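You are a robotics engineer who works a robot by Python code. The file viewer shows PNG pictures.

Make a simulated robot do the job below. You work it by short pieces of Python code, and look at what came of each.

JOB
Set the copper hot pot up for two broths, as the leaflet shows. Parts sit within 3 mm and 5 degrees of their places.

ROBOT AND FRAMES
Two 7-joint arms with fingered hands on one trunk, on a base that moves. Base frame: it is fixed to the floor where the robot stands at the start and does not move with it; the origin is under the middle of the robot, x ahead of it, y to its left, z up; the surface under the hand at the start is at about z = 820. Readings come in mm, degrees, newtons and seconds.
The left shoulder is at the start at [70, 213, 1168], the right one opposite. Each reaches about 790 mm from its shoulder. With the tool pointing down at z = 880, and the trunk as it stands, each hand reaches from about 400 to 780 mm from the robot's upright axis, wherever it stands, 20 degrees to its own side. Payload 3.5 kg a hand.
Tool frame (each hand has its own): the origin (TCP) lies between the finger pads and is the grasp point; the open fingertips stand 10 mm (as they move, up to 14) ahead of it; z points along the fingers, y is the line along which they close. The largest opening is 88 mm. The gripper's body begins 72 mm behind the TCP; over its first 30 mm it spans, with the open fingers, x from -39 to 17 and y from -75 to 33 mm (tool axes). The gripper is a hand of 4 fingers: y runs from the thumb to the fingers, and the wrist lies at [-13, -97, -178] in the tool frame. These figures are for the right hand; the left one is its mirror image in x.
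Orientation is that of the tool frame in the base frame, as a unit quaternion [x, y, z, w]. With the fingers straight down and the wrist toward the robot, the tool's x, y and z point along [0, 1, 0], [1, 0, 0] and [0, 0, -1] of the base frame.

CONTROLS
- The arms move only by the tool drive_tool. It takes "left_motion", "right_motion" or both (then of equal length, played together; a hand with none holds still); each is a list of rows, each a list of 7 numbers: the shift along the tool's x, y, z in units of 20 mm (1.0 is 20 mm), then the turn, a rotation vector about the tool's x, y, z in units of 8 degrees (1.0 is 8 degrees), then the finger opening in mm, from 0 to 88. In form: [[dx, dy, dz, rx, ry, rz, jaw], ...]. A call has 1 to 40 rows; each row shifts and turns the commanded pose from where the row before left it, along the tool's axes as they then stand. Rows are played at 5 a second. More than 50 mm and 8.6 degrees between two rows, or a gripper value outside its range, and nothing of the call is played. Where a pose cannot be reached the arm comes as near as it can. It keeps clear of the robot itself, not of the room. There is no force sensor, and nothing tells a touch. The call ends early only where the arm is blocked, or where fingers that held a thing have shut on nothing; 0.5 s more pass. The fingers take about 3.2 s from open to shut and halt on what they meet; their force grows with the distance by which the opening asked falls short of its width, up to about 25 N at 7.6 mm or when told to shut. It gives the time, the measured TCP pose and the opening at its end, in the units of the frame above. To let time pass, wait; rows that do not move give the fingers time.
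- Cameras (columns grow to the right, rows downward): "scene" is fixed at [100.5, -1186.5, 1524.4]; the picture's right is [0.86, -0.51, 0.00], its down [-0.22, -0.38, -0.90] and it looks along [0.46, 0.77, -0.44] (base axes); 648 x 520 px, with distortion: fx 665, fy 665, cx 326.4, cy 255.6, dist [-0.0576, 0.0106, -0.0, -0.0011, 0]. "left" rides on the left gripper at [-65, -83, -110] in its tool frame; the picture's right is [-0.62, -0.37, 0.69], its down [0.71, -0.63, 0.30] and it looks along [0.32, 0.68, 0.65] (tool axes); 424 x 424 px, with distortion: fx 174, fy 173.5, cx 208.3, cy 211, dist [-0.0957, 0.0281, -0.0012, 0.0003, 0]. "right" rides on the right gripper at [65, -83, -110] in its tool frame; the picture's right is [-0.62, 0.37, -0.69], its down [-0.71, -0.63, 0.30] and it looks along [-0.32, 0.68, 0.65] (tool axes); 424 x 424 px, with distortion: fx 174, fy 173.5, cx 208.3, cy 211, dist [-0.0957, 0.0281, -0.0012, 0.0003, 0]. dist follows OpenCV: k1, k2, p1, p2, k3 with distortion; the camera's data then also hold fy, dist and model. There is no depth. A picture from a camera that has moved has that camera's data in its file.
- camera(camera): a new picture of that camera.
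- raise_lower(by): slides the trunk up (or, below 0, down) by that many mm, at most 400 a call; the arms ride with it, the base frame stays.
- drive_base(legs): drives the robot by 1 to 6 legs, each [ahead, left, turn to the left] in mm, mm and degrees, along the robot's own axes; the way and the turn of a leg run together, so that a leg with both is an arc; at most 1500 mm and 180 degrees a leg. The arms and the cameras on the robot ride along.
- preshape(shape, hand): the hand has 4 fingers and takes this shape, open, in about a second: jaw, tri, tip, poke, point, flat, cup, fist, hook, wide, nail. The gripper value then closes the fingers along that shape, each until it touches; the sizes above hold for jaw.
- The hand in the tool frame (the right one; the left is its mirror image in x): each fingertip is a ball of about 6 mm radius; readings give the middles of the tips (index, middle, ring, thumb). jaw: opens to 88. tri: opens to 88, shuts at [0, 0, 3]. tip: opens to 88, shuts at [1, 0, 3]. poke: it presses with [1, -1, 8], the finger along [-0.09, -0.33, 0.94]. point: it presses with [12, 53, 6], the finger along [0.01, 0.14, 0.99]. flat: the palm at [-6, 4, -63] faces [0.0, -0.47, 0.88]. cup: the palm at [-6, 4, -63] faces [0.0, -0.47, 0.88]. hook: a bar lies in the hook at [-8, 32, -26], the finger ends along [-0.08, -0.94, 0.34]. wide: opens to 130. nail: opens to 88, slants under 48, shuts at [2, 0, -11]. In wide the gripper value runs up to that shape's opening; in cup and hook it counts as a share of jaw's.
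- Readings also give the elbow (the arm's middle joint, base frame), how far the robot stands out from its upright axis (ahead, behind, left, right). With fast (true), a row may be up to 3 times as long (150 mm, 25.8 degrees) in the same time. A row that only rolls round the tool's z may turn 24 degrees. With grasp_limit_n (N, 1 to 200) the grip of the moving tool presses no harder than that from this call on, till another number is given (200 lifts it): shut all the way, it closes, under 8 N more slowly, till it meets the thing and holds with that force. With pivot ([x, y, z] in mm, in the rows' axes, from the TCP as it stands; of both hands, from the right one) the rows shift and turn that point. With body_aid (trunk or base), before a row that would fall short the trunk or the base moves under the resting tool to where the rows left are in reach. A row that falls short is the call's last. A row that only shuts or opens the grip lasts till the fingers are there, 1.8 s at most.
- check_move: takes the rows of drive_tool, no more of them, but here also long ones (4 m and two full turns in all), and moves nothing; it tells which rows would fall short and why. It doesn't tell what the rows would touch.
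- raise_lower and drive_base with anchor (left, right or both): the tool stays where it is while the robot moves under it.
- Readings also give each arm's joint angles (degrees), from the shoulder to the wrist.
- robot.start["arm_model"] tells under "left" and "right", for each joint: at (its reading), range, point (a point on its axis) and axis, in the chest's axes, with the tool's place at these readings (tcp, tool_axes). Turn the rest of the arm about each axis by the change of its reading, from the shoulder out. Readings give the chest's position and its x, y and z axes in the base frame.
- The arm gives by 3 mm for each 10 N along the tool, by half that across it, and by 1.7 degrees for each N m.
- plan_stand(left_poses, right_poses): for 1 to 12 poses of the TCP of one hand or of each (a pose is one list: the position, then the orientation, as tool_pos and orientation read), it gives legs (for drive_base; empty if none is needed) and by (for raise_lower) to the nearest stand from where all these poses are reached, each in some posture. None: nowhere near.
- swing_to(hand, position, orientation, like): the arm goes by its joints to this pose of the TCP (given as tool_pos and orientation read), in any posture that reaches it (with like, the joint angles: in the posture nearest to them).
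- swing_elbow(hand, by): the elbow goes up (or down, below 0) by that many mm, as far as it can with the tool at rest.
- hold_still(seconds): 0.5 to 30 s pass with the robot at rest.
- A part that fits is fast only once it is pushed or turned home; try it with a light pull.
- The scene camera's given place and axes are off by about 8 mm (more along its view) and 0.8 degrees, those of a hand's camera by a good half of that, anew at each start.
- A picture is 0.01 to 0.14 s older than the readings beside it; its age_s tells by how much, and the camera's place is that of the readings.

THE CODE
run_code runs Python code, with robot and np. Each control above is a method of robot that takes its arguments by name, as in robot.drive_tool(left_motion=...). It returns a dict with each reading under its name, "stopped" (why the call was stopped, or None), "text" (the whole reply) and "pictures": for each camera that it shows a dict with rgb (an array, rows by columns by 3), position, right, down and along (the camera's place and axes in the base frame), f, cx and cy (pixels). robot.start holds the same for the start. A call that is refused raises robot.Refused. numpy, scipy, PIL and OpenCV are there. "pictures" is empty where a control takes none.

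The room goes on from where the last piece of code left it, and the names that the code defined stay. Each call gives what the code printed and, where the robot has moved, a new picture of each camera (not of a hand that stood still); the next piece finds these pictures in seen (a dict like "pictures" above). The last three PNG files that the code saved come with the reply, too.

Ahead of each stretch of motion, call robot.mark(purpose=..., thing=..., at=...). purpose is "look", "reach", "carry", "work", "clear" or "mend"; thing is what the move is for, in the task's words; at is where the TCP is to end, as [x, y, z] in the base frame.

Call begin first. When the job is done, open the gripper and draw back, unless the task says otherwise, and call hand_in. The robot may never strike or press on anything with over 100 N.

Request:
begin()

```text
The code runs in /workdir/runs/start0.
time_s: 0.0
left_tool_pos: [520.9, 212.7, 1084.1]
left_orientation: [0.707, 0.707, 0.0, 0.0]
left_gripper_width: 87.6
left_shape: jaw
left_fingertips: [[-4.8, 48.7, 1.5], [8.4, 49.7, 3.7], [23.3, 49.9, 0.1], [0.7, -49.3, 1.2]]
left_joint angles: [155.8, 28.9, 28.6, 114.2, 38.9, -6.5, -15.7]
left_elbow: [202.2, 342.0, 1400.4]
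right_tool_pos: [514.1, -226.3, 1142.2]
right_orientation: [0.707, 0.707, 0.0, 0.0]
right_gripper_width: 87.5
right_shape: jaw
right_fingertips: [[4.5, 48.7, 1.4], [-8.8, 50.4, 3.4], [-22.6, 50.9, 0.0], [0.3, -50.2, 0.9]]
right_joint angles: [150.8, 40.9, 51.2, 107.8, 63.1, -10.2, -26.7]
right_elbow: [202.7, -391.7, 1365.7]
trunk travel left (down, up): [-732.0, 108.0]
robot x, y, heading: [0.4, -0.7, 0.1]
stands out: [584.0, 265.0, 416.0, 465.0]
chest position: [3.3, 0.8, 1169.1]
chest axes: [[1.0, 0.0, -0.0028], [0.0, 1.0, 0.0002], [0.0028, -0.0002, 1.0]]
at 0 s; pictures: scene, right, left
```

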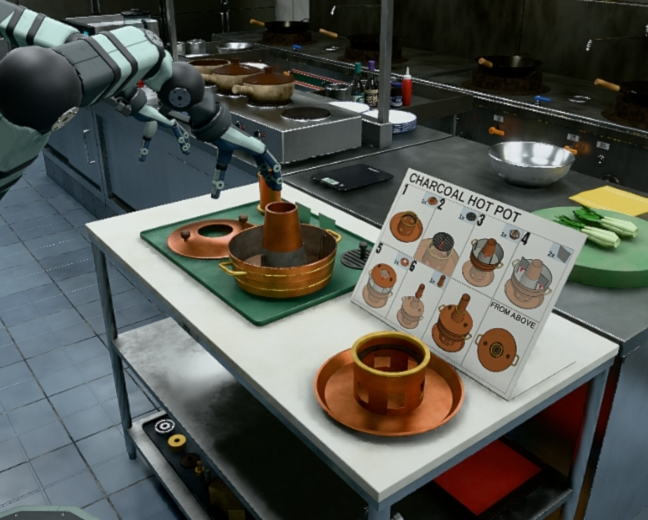

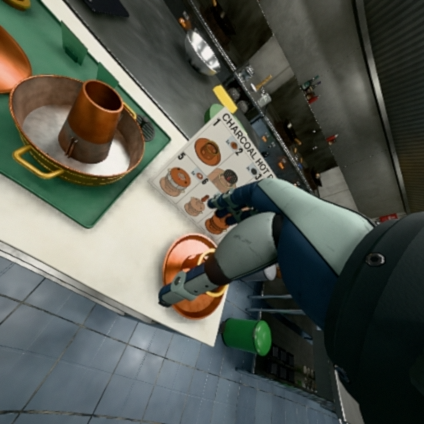

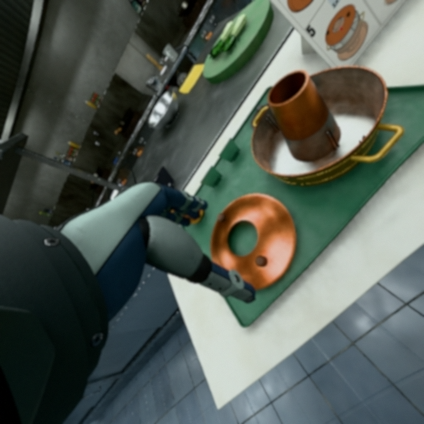

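```python
from PIL import Image
import cv2
S=robot.start
print(S.keys())
for k,p in S['pictures'].items():
    print(k,{a:b for a,b in p.items() if a!='rgb'})
def crop(rgb,x0,y0,x1,y1,s,name):
    im=Image.fromarray(rgb).crop((x0,y0,x1,y1)).resize((int((x1-x0)*s),int((y1-y0)*s)),Image.LANCZOS); im.save(name)
sc=S['pictures']['scene']['rgb']
crop(sc,340,160,600,410,5,'a.png')
crop(sc,130,160,390,340,5,'b.png')
crop(sc,300,310,480,450,6,'c.png')
print(S['arm_model'])
```

```text
dict_keys(['stopped', 'text', 'time_s', 'left_tool_pos', 'left_orientation', 'left_gripper_width', 'left_shape', 'left_fingertips', 'left_joint angles', 'left_elbow', 'right_tool_pos', 'right_orientation', 'right_gripper_width', 'right_shape', 'right_fingertips', 'right_joint angles', 'right_elbow', 'trunk travel left (down, up)', 'robot x, y, heading', 'stands out', 'chest position', 'chest axes', 'pictures', 'arm_model'])
scene {'position': array([  100.5, -1186.5,  1524.4]), 'right': array([ 0.8591, -0.5119,  0.    ]), 'down': array([-0.2235, -0.375 , -0.8997]), 'along': array([ 0.4605,  0.7729, -0.4365]), 'f': 665.0, 'cx': 326.4, 'cy': 255.6, 'fy': 665.0, 'dist': array([-0.0576,  0.0106, -0.    , -0.0011,  0.    ]), 'model': 'radial', 'age_s': 0.105}
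right {'position': array([ 431.6, -161.3, 1252. ]), 'right': array([ 0.3705, -0.6187,  0.6928]), 'down': array([-0.6299, -0.7155, -0.3021]), 'along': array([ 0.6826, -0.3244, -0.6548]), 'f': 174.0, 'cx': 208.3, 'cy': 211.0, 'fy': 173.5, 'dist': array([-0.0957,  0.0281, -0.0012,  0.0003,  0.    ]), 'model': 'radial', 'age_s': 0.087}
left {'position': array([ 437.6,  147.8, 1195.2]), 'right': array([-0.368 , -0.6212, -0.692 ]), 'down': array([-0.6311,  0.7134, -0.3046]), 'along': array([ 0.6828,  0.3246, -0.6546]), 'f': 174.0, 'cx': 208.3, 'cy': 211.0, 'fy': 173.5, 'dist': array([-0.0957,  0.0281, -0.0012,  0.0003,  0.    ]), 'model': 'radial', 'age_s': 0.111}
{'left': {'at': [155.78, 28.91, 28.58, 114.17, 38.86, -6.49, -15.75], 'range': [[-66.0, 170.0], [-23.0, 147.0], [-147.0, 147.0], [2.0, 144.0], [-84.0, 84.0], [-115.0, 115.0], [-172.0, 172.0]], 'point': [[66.7, 145.6, 0.3], [66.7, 213.1, 0.3], [98.3, 255.9, 71.1], [197.9, 343.7, 231.9], [366.8, 222.9, 149.1], [416.5, 225.1, 96.7], [449.8, 225.1, 52.9]], 'axis': [[0.0, -1.0, 0.0002], [-0.9131, 0.0001, 0.4077], [-0.3569, -0.4836, -0.7992], [0.2638, 0.7686, -0.5828], [0.6925, 0.2697, 0.6691], [0.216, -0.9624, 0.1645], [-0.6056, 0.0001, 0.7958]], 'slides': [False, False, False, False, False, False, False], 'tcp': [514.3, 212.5, -80.7], 'tool_axes': [[0.0, 1.0, -0.0001], [1.0, 0.0, 0.0047], [0.0047, -0.0001, -1.0]]}, 'right': {'at': [150.82, 40.86, 51.16, 107.8, 63.15, -10.19, -26.73], 'range': [[-66.0, 170.0], [-23.0, 147.0], [-147.0, 147.0], [2.0, 144.0], [-84.0, 84.0], [-115.0, 115.0], [-172.0, 172.0]], 'point': [[66.7, -145.2, 0.4], [66.7, -212.7, 0.4], [99.2, -270.6, 58.9], [198.0, -388.7, 199.7], [358.1, -232.9, 204.1], [410.3, -238.7, 154.4], [443.6, -238.7, 110.6]], 'axis': [[0.0, -1.0, 0.0002], [0.8745, -0.0001, -0.485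], [0.3668, -0.6542, 0.6615], [-0.4821, 0.4745, 0.7365], [-0.5925, 0.4428, -0.673], [-0.3581, -0.8931, -0.2724], [0.6055, -0.0001, -0.7959]], 'slides': [False, False, False, False, False, False, False], 'tcp': [508.0, -226.1, -23.0], 'tool_axes': [[0.0001, 1.0, 0.0], [1.0, -0.0001, 0.0046], [0.0046, 0.0, -1.0]]}}
at 0 s; pictures: a.png, b.png, c.png
```

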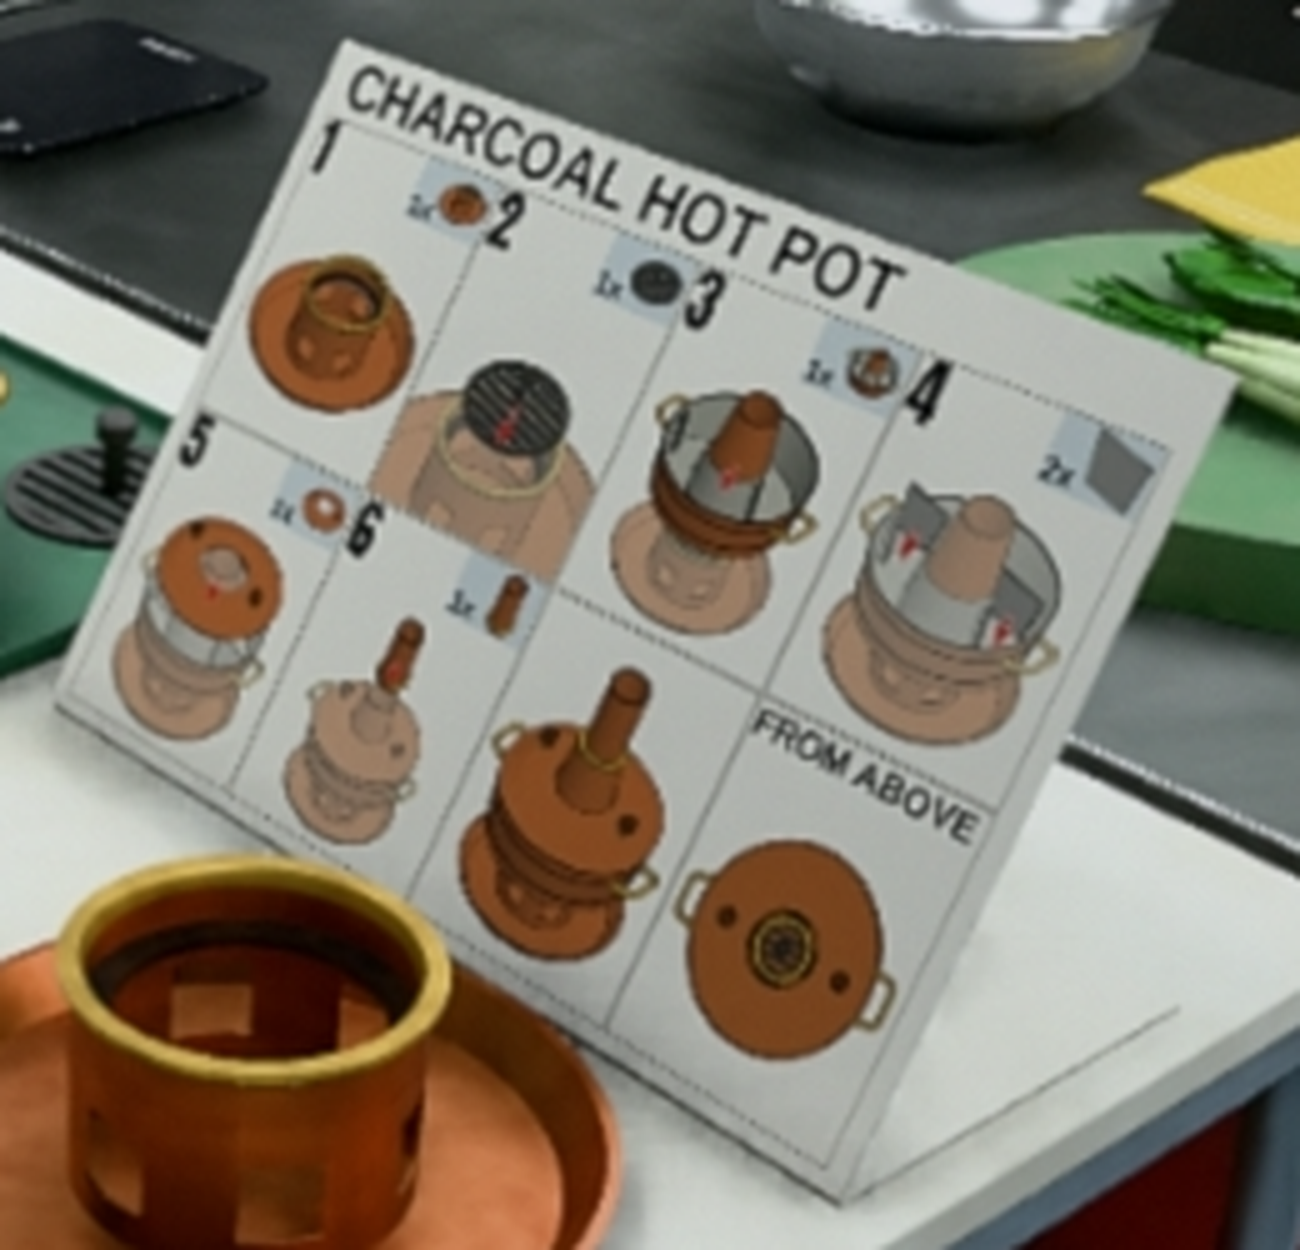

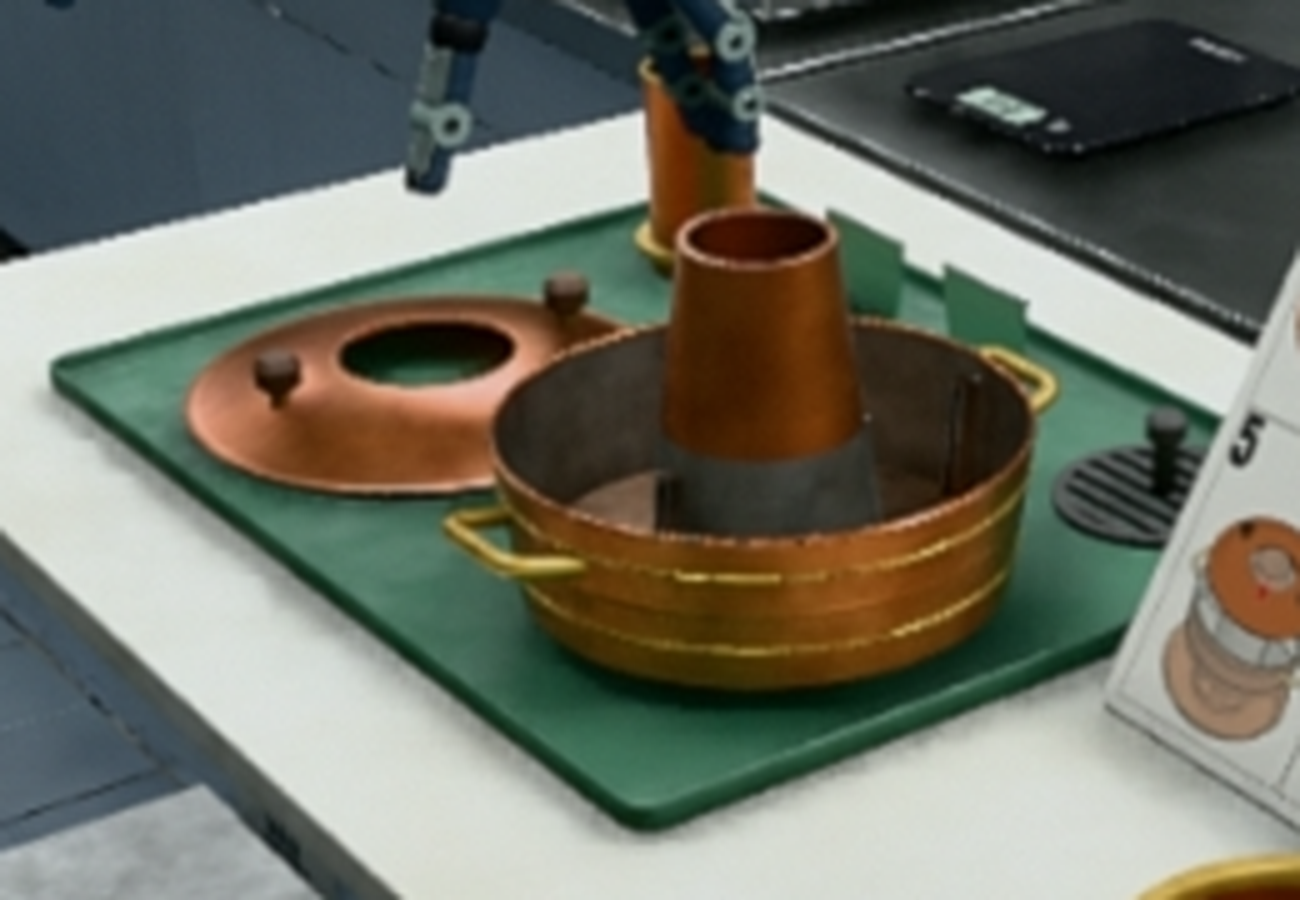

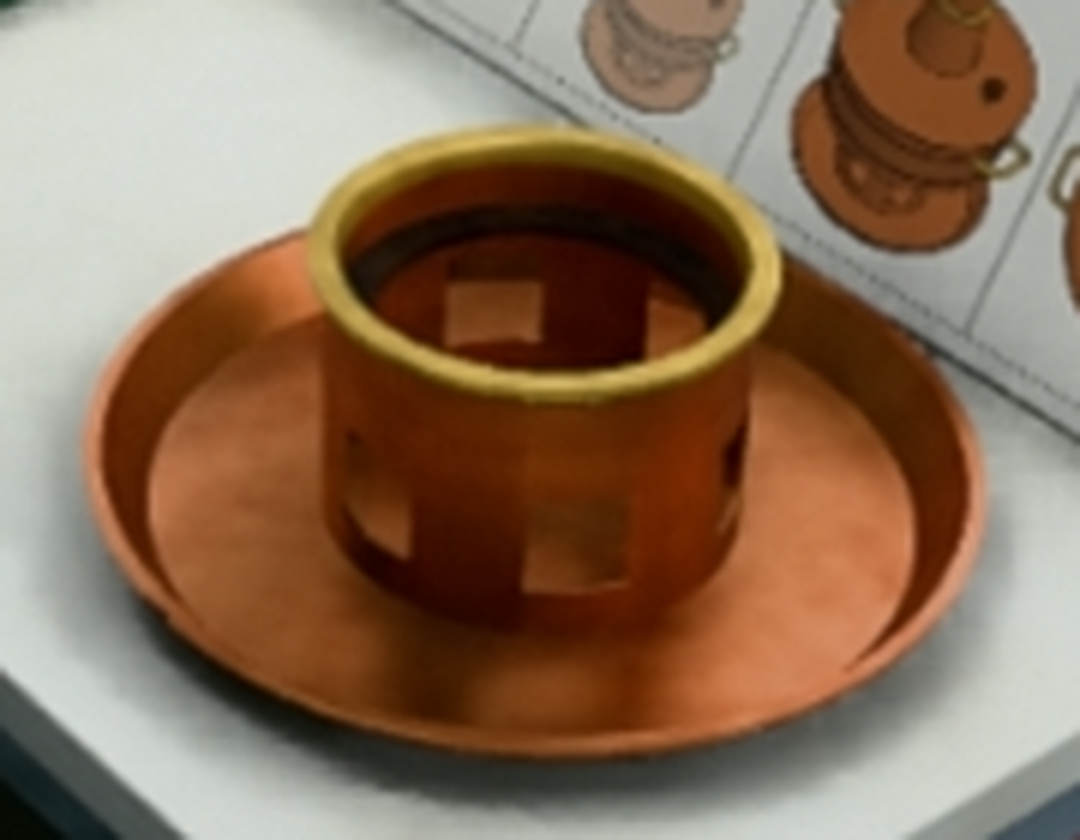

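```python
def grab(cam,n=6):
    ps=[robot.camera(camera=cam)['pictures'][cam] for i in range(n)]
    p=dict(ps[-1]); p['rgb']=np.clip(np.mean([q['rgb'].astype(float) for q in ps],0)+.5,0,255).astype(np.uint8); return p
P0={c:grab(c) for c in ['scene','left','right']}
sc=P0['scene']['rgb']
src=np.float32([[340+345/5,160+40/5],[340+1240/5,160+378/5],[340+843/5,160+1203/5],[340+55/5,160+706/5]])-0.5
H=cv2.getPerspectiveTransform(src,np.float32([[0,0],[1500,0],[1500,1100],[0,1100]]))
Image.fromarray(cv2.warpPerspective(sc,H,(1500,1100),flags=cv2.INTER_CUBIC)).save('a.png')
crop(P0['right']['rgb'],0,0,280,340,4,'b.png')
crop(P0['left']['rgb'],150,20,424,340,4,'c.png')
print(robot.camera(camera='scene')['text'])
```

```text
taken
at 0 s; pictures: a.png, b.png, c.png
```

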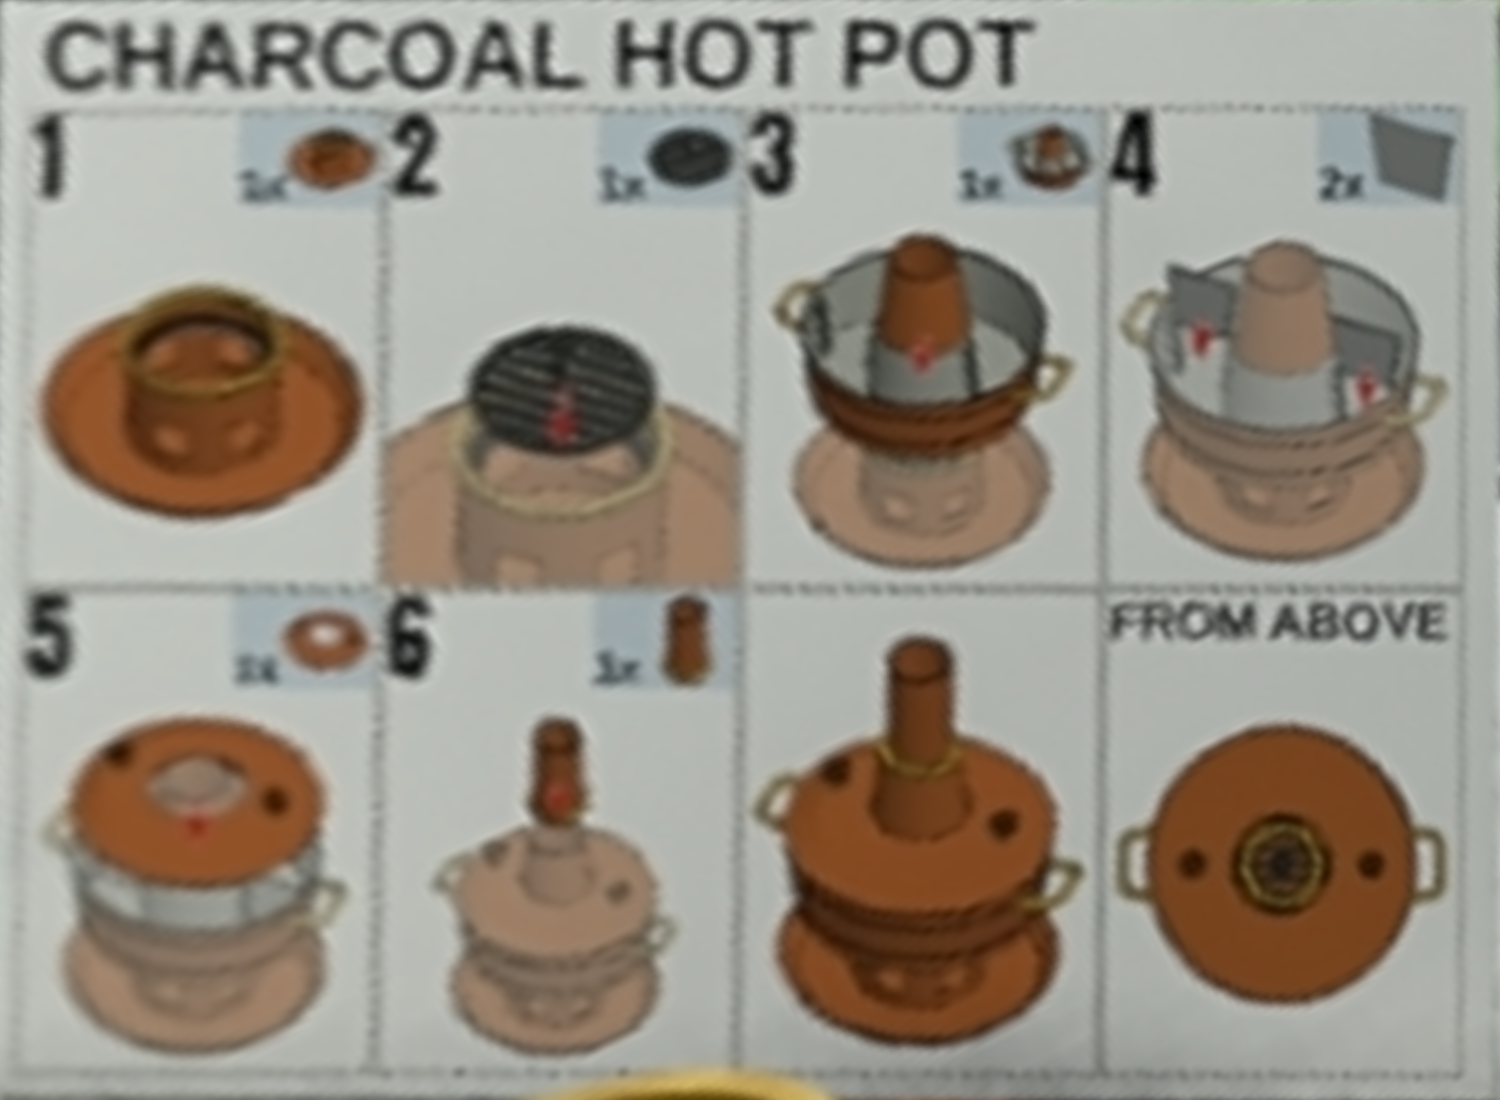

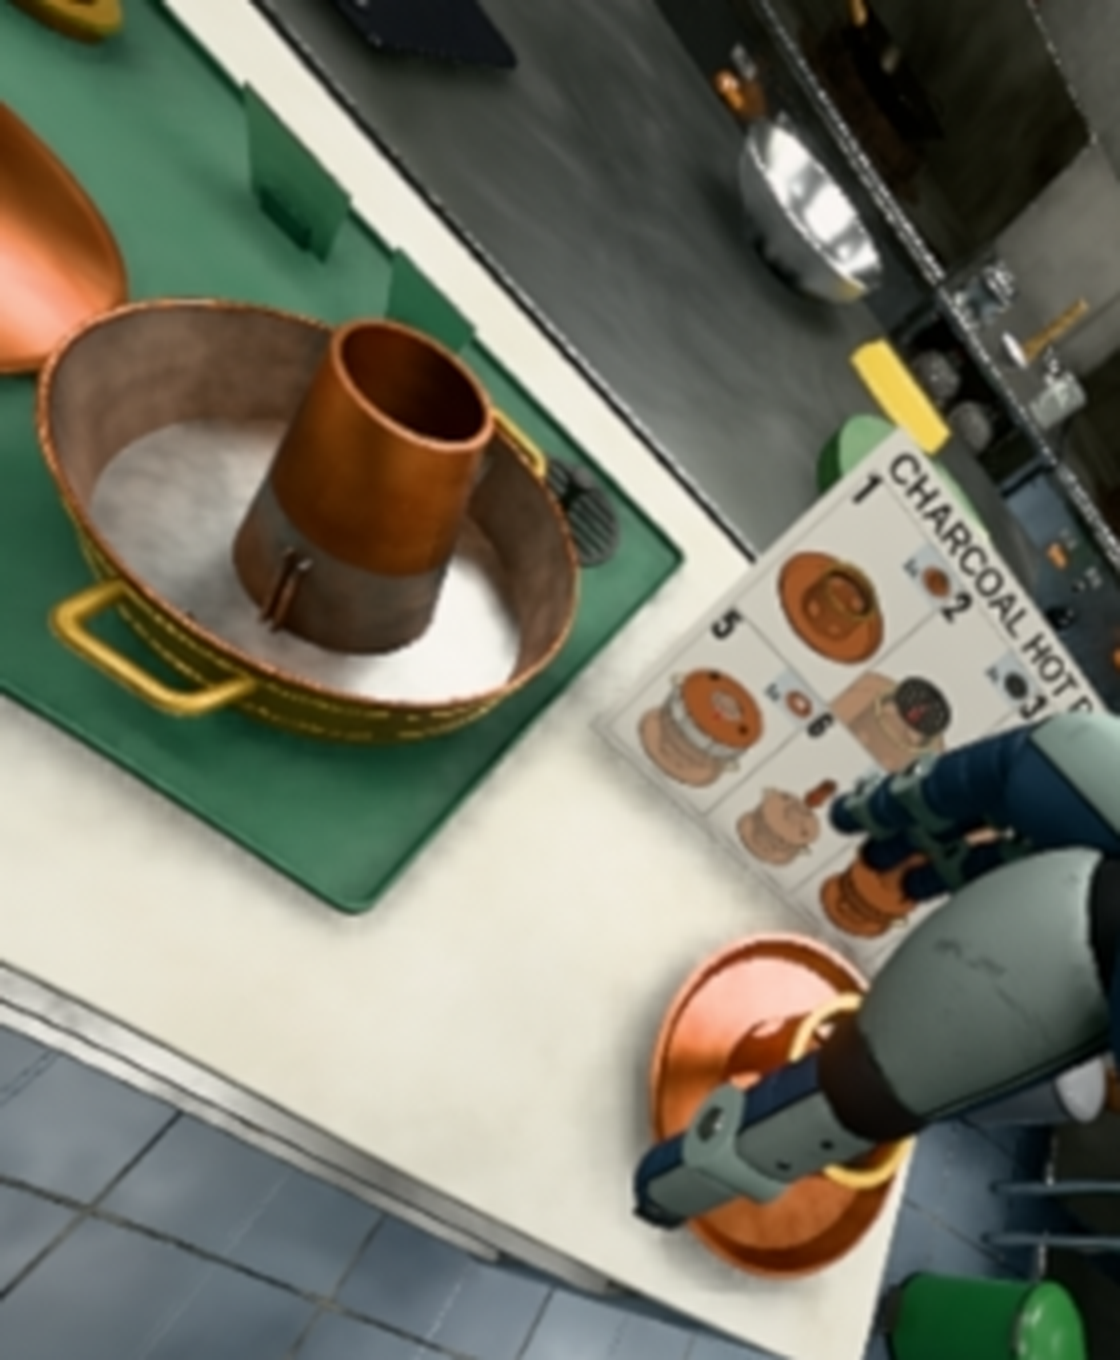

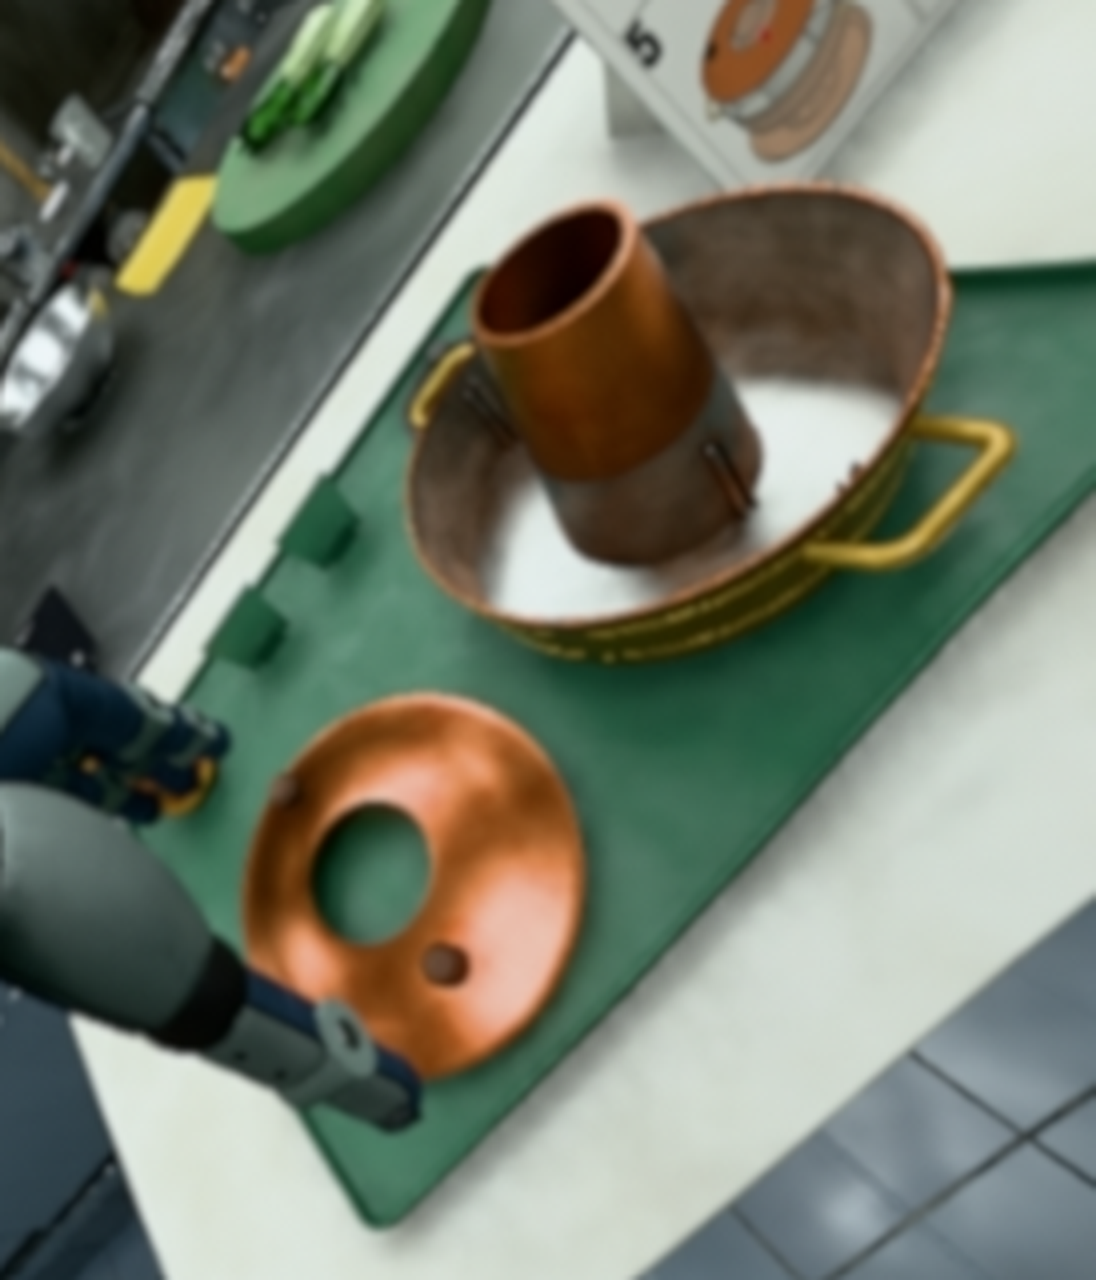

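```python
from scipy.spatial.transform import Rotation as Rot, Slerp
from scipy.optimize import least_squares
from PIL import ImageDraw
def Rc(p): 
    M=np.array([p['right'],p['down'],p['along']]); u,s,vt=np.linalg.svd(M); return u@vt
def proj(p,X):
    X=np.atleast_2d(np.array(X,float)); c=(X-p['position'])@Rc(p).T
    x=c[:,0]/c[:,2]; y=c[:,1]/c[:,2]; k1,k2,p1,p2,k3=p['dist']; r2=x*x+y*y
    d=1+k1*r2+k2*r2*r2
    xd=x*d+2*p1*x*y+p2*(r2+2*x*x); yd=y*d+p1*(r2+2*y*y)+2*p2*x*y
    return np.stack([p['f']*xd+p['cx'],p['fy']*yd+p['cy']],1)
def ray(p,uv):
    uv=np.atleast_2d(np.array(uv,float))
    K=np.array([[p['f'],0,p['cx']],[0,p['fy'],p['cy']],[0,0,1]])
    n=cv2.undistortPointsIter(uv.reshape(-1,1,2),K,np.array(p['dist']),None,None,(3,100,1e-10)).reshape(-1,2)
    d=np.c_[n,np.ones(len(n))]@Rc(p); return d/np.linalg.norm(d,axis=1)[:,None]
def onz(p,uv,z):
    d=ray(p,uv); t=(z-p['position'][2])/d[:,2]; return p['position']+d*t[:,None]
def tri(obs):
    A=np.zeros((3,3));b=np.zeros(3)
    for p,uv in obs:
        d=ray(p,uv)[0]; M=np.eye(3)-np.outer(d,d); A+=M;b+=M@p['position']
    X=np.linalg.solve(A,b)
    r=least_squares(lambda X:np.concatenate([proj(p,X)[0]-uv for p,uv in obs]),X)
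    return r.x.round(1),r.fun.round(1)
np.set_printoptions(suppress=True,precision=2,linewidth=160)
sb=lambda x,y:np.array([130+x/5-.5,160+y/5-.5])
sa=lambda x,y:np.array([340+x/5-.5,160+y/5-.5])
scc=lambda x,y:np.array([300+x/6-.5,310+y/6-.5])
rr=lambda x,y:np.array([x/4-.5,y/4-.5])
ll=lambda x,y:np.array([150+x/4-.5,20+y/4-.5])
s_,r_,l_=P0['scene'],P0['right'],P0['left']
pts={
'chim':[(s_,sb(757,237)),(r_,rr(413,385)),(l_,ll(554,275))],
'traycornerNR':[(s_,sb(645,818)),(r_,rr(354,908))],
'traycornerNL':[(s_,sb(52,368)),(l_,ll(380,1226))],
'traycornerFR':[(r_,rr(683,558)),(l_,ll(476,270))],
'div1L':[(s_,sb(828,208)),(r_,rr(245,84)),(l_,ll(206,650))],
'div1R':[(s_,sb(905,243)),(r_,rr(353,198)),(l_,ll(253,586))],
'div2L':[(s_,sb(944,264)),(r_,rr(397,248)),(l_,ll(278,545))],
'div2R':[(s_,sb(1028,302)),(r_,rr(476,329)),(l_,ll(328,474))],
'knobN':[(s_,sb(277,368)),(l_,ll(446,965))],
'knobF':[(s_,sb(566,290)),(l_,ll(286,790))],
'leafTL':[(s_,sa(345,40)),(r_,rr(900,428))],
'leafBL':[(s_,sa(55,706)),(r_,rr(590,722))],
'handleL':[(s_,sb(452,523)),(r_,rr(62,620)),(l_,ll(905,557))],
'handleR':[(s_,sb(512,567)),(r_,rr(182,706)),(l_,ll(1005,437))],
'grateknob':[(s_,sb(1166,422)),(r_,rr(562,478))],
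}
for k,o in pts.items(): print(k,*tri(o))
for n,uv in dict(tNL=(86,224),tNR=(379,502),tFR=(619,346),tFL=(279,181)).items(): print(n,onz(s_,uv,820))
```

```text
chim [697.5  11.4 990.9] [-1.   1.1  1.6 -1.3  0.6  0.4]
traycornerNR [ 562.8 -141.4  823.1] [-1.1  0.5  1.  -0.7]
traycornerNL [492.2 392.1 834.3] [ 2.9 -0.3  0.5  2.1]
traycornerFR [981.3 -87.5 828.7] [ 1.3 -1.4  1.5  0.9]
div1L [870.5 273.  882.5] [-1.   1.   1.7 -1.2  0.7  0.6]
div1R [884.  212.5 879.4] [-0.7  1.4  1.1 -1.2  0.1 -0.1]
div2L [886.8 177.4 880.5] [-0.8  1.1  1.6 -1.3  0.5  0.4]
div2R [898.6 115.  879.1] [-0.9  1.2  1.6 -1.1  0.1  0.2]
knobN [567.1 265.3 866.7] [ 1.6 -0.8  0.7  1.2]
knobF [728.4 287.8 864.6] [ 0.4 -0.4  0.4  0.4]
leafTL [ 926.5 -134.  1080.3] [-0.4  2.2  1.9 -1.8]
leafBL [ 778.2 -147.8  814.5] [-0.5  0.5  0.8 -0.6]
handleL [554.8  17.4 890. ] [ 0.5 -0.2  1.5 -2.1  1.8  1.9]
handleR [562.6 -30.9 889.1] [ 1.1 -0.5  2.1 -2.8  2.3  2.5]
grateknob [910.4  10.7 848.7] [-1.7  2.5  3.1 -2.6]
tNL [[384.55 562.66 820.  ]]
tNR [[ 506.79 -646.94  820.  ]]
tFR [[1122.21 -566.97  820.  ]]
tFL [[991.4  601.24 820.  ]]
at 0 s; pictures: none, as the robot has not moved
```

```python
from scipy.ndimage import map_coordinates, gaussian_filter
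def circ(c,r,n=90,a0=0,a1=360):
    a=np.radians(np.linspace(a0,a1,n)); return np.c_[c[0]+r*np.cos(a),c[1]+r*np.sin(a),np.full(n,c[2])]
def view(p,box,s,name,curves=(),points=(),grid=True,gamma=1.0,pix=()):
    x0,y0,x1,y1=[int(v) for v in box]
    rgb=(255*(p['rgb']/255.)**gamma).astype(np.uint8)
    im=Image.fromarray(rgb).crop((x0,y0,x1,y1)).resize((int((x1-x0)*s),int((y1-y0)*s)),Image.BICUBIC)
    d=ImageDraw.Draw(im)
    T=lambda uv:[((u+.5-x0)*s,(v+.5-y0)*s) for u,v in uv]
    cols=['cyan','magenta','lime','red','blue','yellow']
    for i,c in enumerate(curves): d.line(T(proj(p,c)),fill=cols[i%6],width=1)
    for X in points:
        (u,v),=T(proj(p,X)); d.line([(u-5,v),(u+5,v)],fill='red'); d.line([(u,v-5),(u,v+5)],fill='red')
    for u,v in T(pix): d.ellipse([u-1.5,v-1.5,u+1.5,v+1.5],fill='cyan')
    if grid:
        st=10 if s>=5 else 20
        for u in range((x0//st+1)*st,x1,st):
            X=(u+.5-x0)*s; d.line([(X,0),(X,8)],fill='yellow'); d.text((X+2,8),str(u),fill='yellow')
            for v in range((y0//st+1)*st,y1,st): Y=(v+.5-y0)*s; d.ellipse([X-1,Y-1,X+1,Y+1],fill='yellow')
        for v in range((y0//st+1)*st,y1,st):
            Y=(v+.5-y0)*s; d.line([(0,Y),(8,Y)],fill='yellow'); d.text((10,Y-5),str(v),fill='yellow')
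    if name: im.save(name)
    return im
def TR(r,h): return np.array(r[h+'_tool_pos'],float),Rot.from_quat(r[h+'_orientation']).as_matrix()
def tips(r,h):
    t,R=TR(r,h); return t+np.array(r[h+'_fingertips'])@R.T
view(s_,(120,110,300,220),7,'a.png',points=list(tips(S,'left'))+list(tips(S,'right')),gamma=.7)
view(s_,(250,165,380,280),10,'b.png',gamma=.8)
view(r_,(50,10,170,170),8,'c.png',gamma=.8)
```

```text
at 0 s; pictures: a.png, b.png, c.png
```

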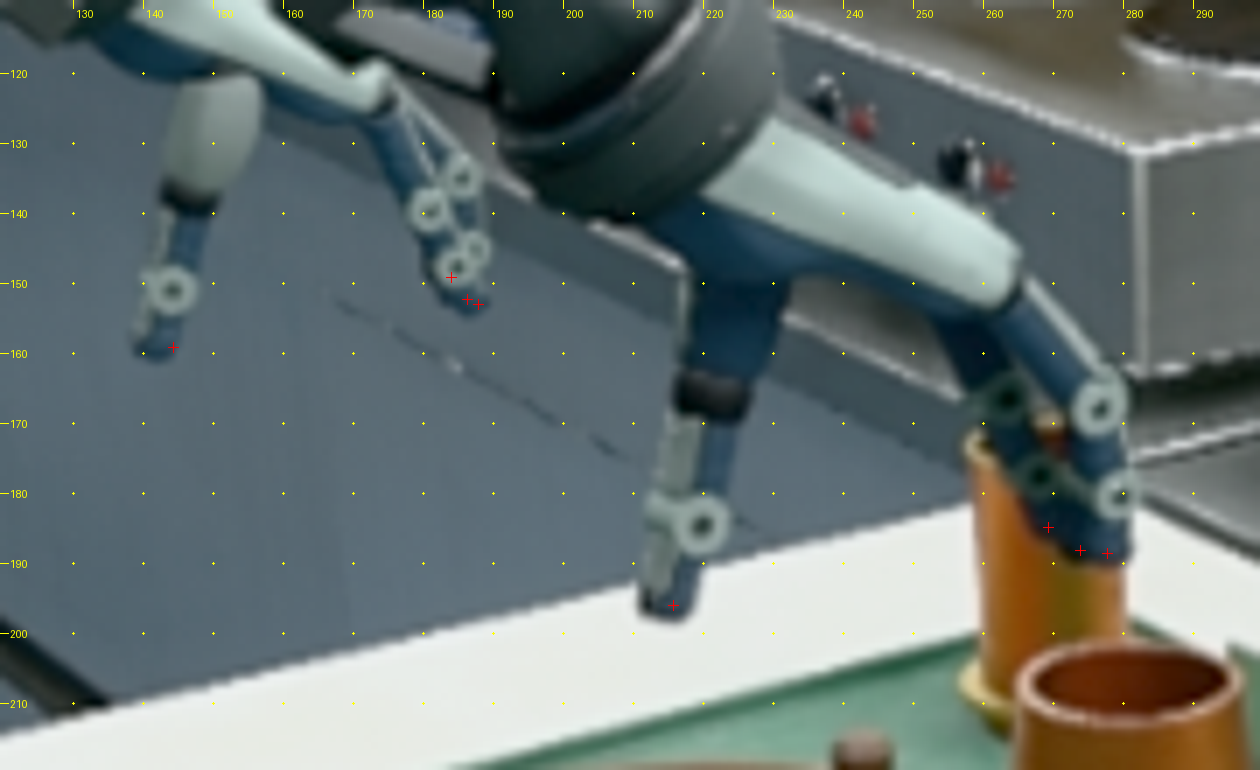

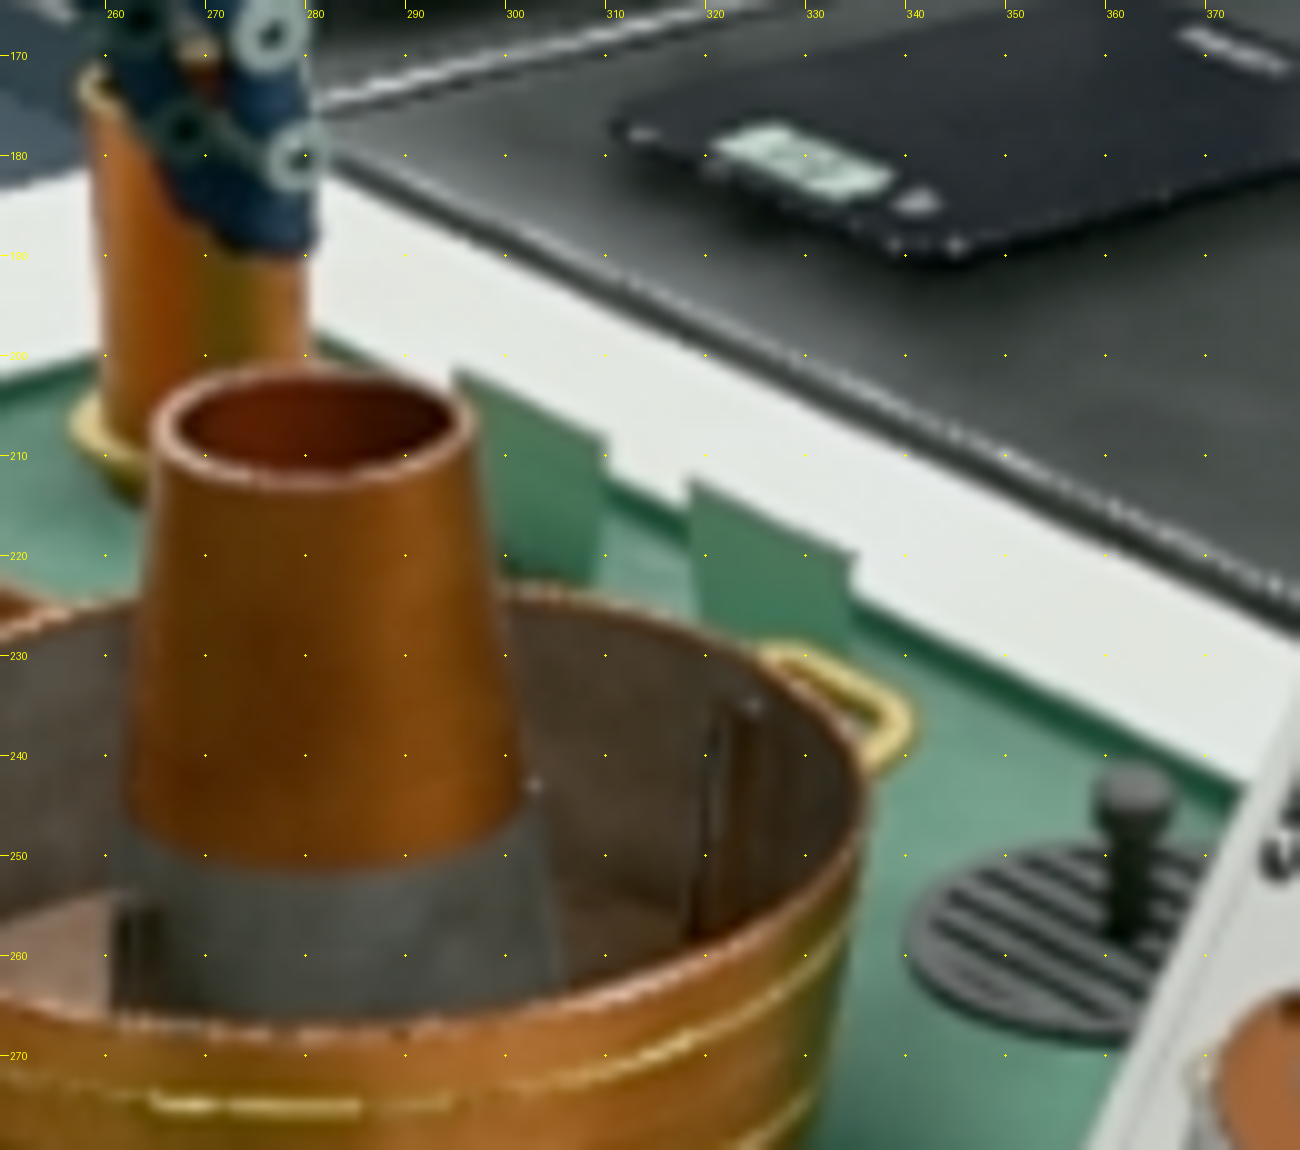

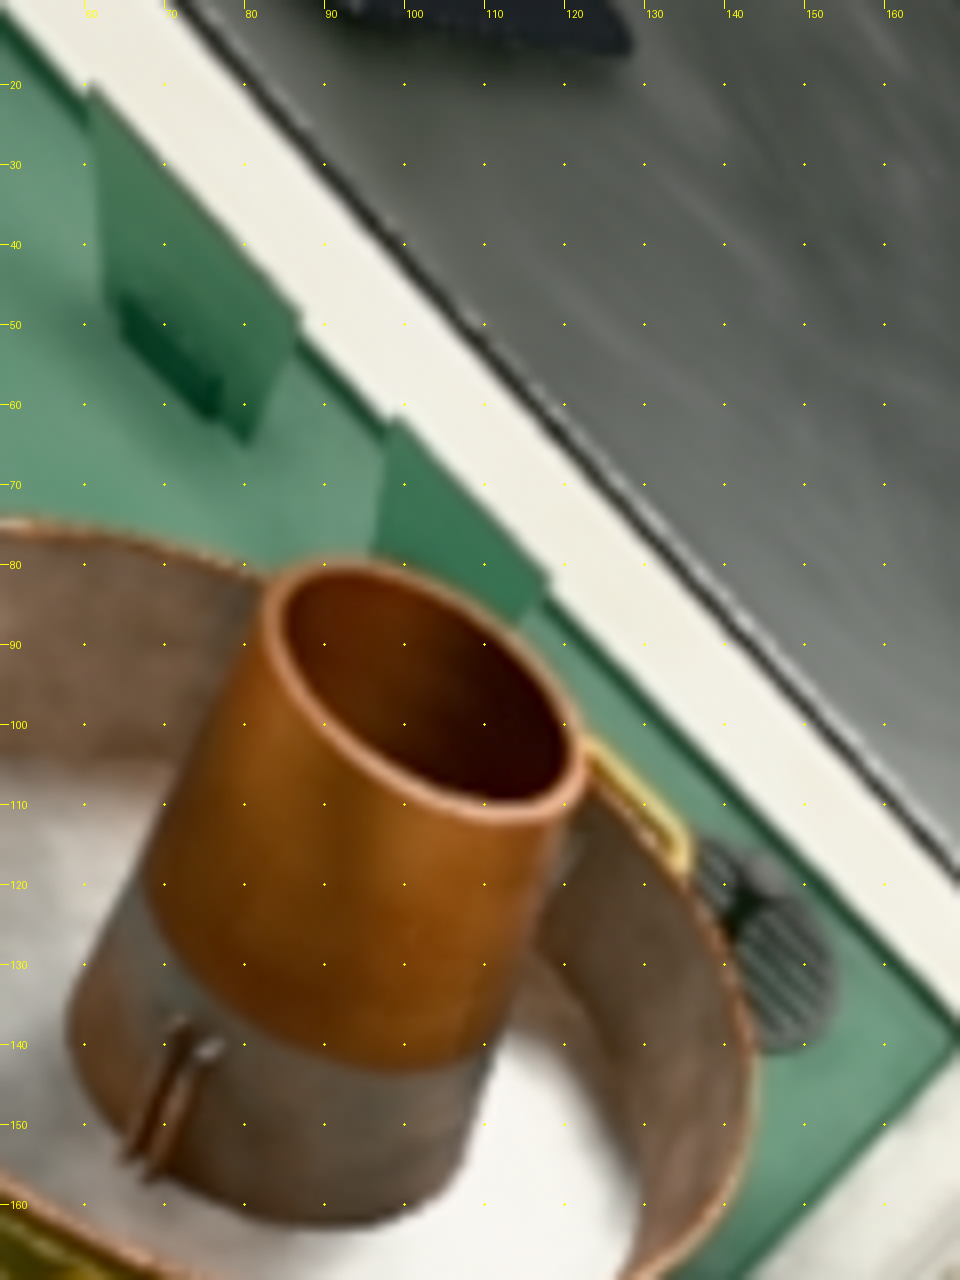

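```python
print(proj(s_,tips(S,'left')),proj(s_,tips(S,'right')))
for c in P0: P0[c]['cam']=c
CAL={c:np.zeros(6) for c in P0}
def cor(p,cal=None):
    v=(cal or CAL)[p['cam']]; R=Rc(p); q=dict(p)
    q['position']=p['position']+v[:3]@R
    R2=Rot.from_rotvec(np.radians(v[3:])).as_matrix()@R
    q['right'],q['down'],q['along']=R2; return q
def cdist(p,c,r,uv):
    # signed pixel distance of uv to projected horizontal circle
    C=proj(p,circ(c,r,361)); uv=np.array(uv,float)
    i=np.argmin(((uv[:,None]-C[None,:-1])**2).sum(2),1)
    t=C[(i+1)%360]-C[(i-1)%360]; t/=np.linalg.norm(t,axis=1)[:,None]
    e=uv-C[i]; return e[:,0]*t[:,1]-e[:,1]*t[:,0]
def fitc(obs,x0,z=None):
    def f(x):
        return np.concatenate([cdist(p,[x[0],x[1],x[2] if z is None else z],x[3],uv) for p,uv in obs]+[[(x[2]-(x0[2] if z is None else z))*1e-3]])
    r=least_squares(f,np.array(x0,float),loss='soft_l1',f_scale=.5); return r.x.round(1),np.sqrt(np.mean(r.fun**2)).round(2)
rim_s=[sb(*a) for a in [(492,432),(520,485),(600,520),(700,540),(800,541),(900,522),(980,488),(1035,420),(1000,362),(930,332),(870,320),(640,328),(560,355),(510,392)]]
rim_r=[rr(*a) for a in [(43,410),(60,350),(110,312),(200,302),(300,318),(520,465),(560,520),(577,590),(555,655),(500,694),(420,707),(330,697),(230,660),(140,590),(70,495)]]
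rim_l=[ll(*a) for a in [(410,490),(430,565),(490,612),(570,625),(680,607),(780,558),(870,470),(930,365),(946,280),(910,215),(830,188),(740,192),(660,216),(425,425)]]
print('rim',fitc([(s_,rim_s),(r_,rim_r),(l_,rim_l)],[697,11,900,115]))
st=[scc(*a) for a in [(326,255),(360,320),(450,370),(560,387),(680,365),(750,315),(765,265),(735,205),(650,158),(540,141),(430,158),(355,200)]]
di=[scc(*a) for a in [(92,450),(120,560),(220,665),(380,732),(540,750),(720,730),(880,655),(960,570),(980,490),(950,390),(860,305),(790,262),(300,232),(190,295),(120,370)]]
dib=[scc(*a) for a in [(148,495),(165,570),(175,410),(240,350),(310,317),(780,350),(860,415),(915,520),(895,610)]]
di_r=[rr(*a) for a in [(652,1090),(670,1020),(715,962),(775,936),(830,955),(690,1225),(740,1265),(800,1273),(860,1245),(895,1195)]]
st_r=[rr(*a) for a in [(797,1050),(815,1015),(850,1001),(825,1172),(860,1180),(895,1160)]]
print('standrim',fitc([(s_,st),(r_,st_r)],[680,-460,900,55]))
print('dish',fitc([(s_,di),(r_,di_r)],[680,-460,840,120]))
print('dishb',fitc([(s_,dib)],[680,-460,822,105],822))
lid_s=[sb(*a) for a in [(186,410),(215,455),(300,486),(400,495),(480,490),(215,365),(290,325)]]
lid_l=[ll(*a) for a in [(425,692),(500,720),(560,790),(586,880),(570,970),(510,1045),(440,1078),(243,900),(255,835),(320,740),(370,704)]]
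lid_r=[rr(*a) for a in [(5,103),(60,165),(105,230),(127,285),(10,371)]]
print('lid',fitc([(s_,lid_s),(l_,lid_l),(r_,lid_r)],[648,276,830,115]))
ho_s=[sb(*a) for a in [(338,360),(370,381),(430,386),(490,372),(516,346),(490,324),(430,319),(370,333)]]
ho_l=[ll(*a) for a in [(378,801),(420,822),(433,870),(415,920),(370,945),(325,925),(310,878),(332,825)]]
print('hole',fitc([(s_,ho_s),(l_,ho_l)],[648,276,850,45]))
gr=[(340,259),(343,263.8),(350,267.2),(359,268.4),(343,253.5),(350,250),(357,248.6),(368,249)]
gr_r=[(154.3,132),(152.5,138.5),(147,141),(151.5,124),(146,117.5),(139,113.5)]
print('grate',fitc([(s_,gr),(r_,gr_r)],[910,10,828,45]))
```

```text
[[187.81 152.96]
 [186.29 152.35]
 [183.96 149.16]
 [144.25 159.16]] [[269.36 184.83]
 [273.83 188.08]
 [277.76 188.56]
 [215.75 195.98]]
rim (array([699.9,  11.4, 905.6, 118.2]), np.float64(1.87))
standrim (array([ 663.2, -449.4,  898.6,   60.5]), np.float64(0.86))
dish (array([ 660.5, -451.2,  834.9,  125.4]), np.float64(0.83))
dishb (array([ 657.6, -455.4,  822. ,  108.2]), np.float64(0.21))
lid (array([647.9, 282.2, 827.4, 120. ]), np.float64(1.6))
hole (array([649.3, 277.6, 850.9,  43.3]), np.float64(0.62))
grate (array([898.8,  -5.9, 826.1,  50.8]), np.float64(0.64))
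at 0 s; pictures: none, as the robot has not moved
```

```python
view(s_,(0,330,300,520),4,'a.png',curves=[circ([0,0,z],r) for z,r in [(0,300),(150,300),(300,300)]],gamma=.7)
for z in (100,150,200,250,300,350): print(z,onz(s_,[(0,507),(45,505),(80,509),(100,518)],z).round(0).tolist())
view(r_,(0,220,300,424),4,'b.png',gamma=.7)
view(l_,(200,200,424,424),5,'c.png',gamma=.7)
def Rdown(yaw,tilt=0,roll=0):
    R0=np.array([[0,1,0],[1,0,0],[0,0,-1.]])
    return Rot.from_euler('z',yaw,degrees=True).as_matrix()@R0@Rot.from_euler('x',tilt,degrees=True).as_matrix()@Rot.from_euler('y',roll,degrees=True).as_matrix()
Q=lambda R:Rot.from_matrix(R).as_quat().tolist()
pose=lambda t,R:[float(v) for v in t]+Q(R)
print(robot.plan_stand(right_poses=[pose([900,0,865],Rdown(20)),pose([662,-450,915],Rdown(15)),pose([662,-450,1100],Rdown(-40)),pose([699,11,975],Rdown(55))])['text'])
print(robot.plan_stand(left_poses=[pose([880,240,870],Rdown(10)),pose([662,-370,970],Rdown(3))])['text'])
```

```text
100 [[-1.0, 421.0, 100.0], [111.0, 366.0, 100.0], [193.0, 303.0, 100.0], [234.0, 243.0, 100.0]]
150 [[3.0, 365.0, 150.0], [111.0, 312.0, 150.0], [190.0, 250.0, 150.0], [229.0, 193.0, 150.0]]
200 [[6.0, 308.0, 200.0], [110.0, 257.0, 200.0], [187.0, 198.0, 200.0], [224.0, 142.0, 200.0]]
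250 [[10.0, 252.0, 250.0], [110.0, 203.0, 250.0], [184.0, 146.0, 250.0], [220.0, 92.0, 250.0]]
300 [[14.0, 195.0, 300.0], [110.0, 148.0, 300.0], [180.0, 94.0, 300.0], [215.0, 42.0, 300.0]]
350 [[17.0, 139.0, 350.0], [109.0, 94.0, 350.0], [177.0, 41.0, 350.0], [210.0, -8.0, 350.0]]
legs: [[150.0, 0.0, 0.0], [0.0, 0.0, 30.0]]
by: -100.0
legs: [[150.0, 0.0, 0.0], [0.0, 0.0, -60.0]]
by: 0.0
at 0 s; pictures: scene, a.png, b.png, c.png
```

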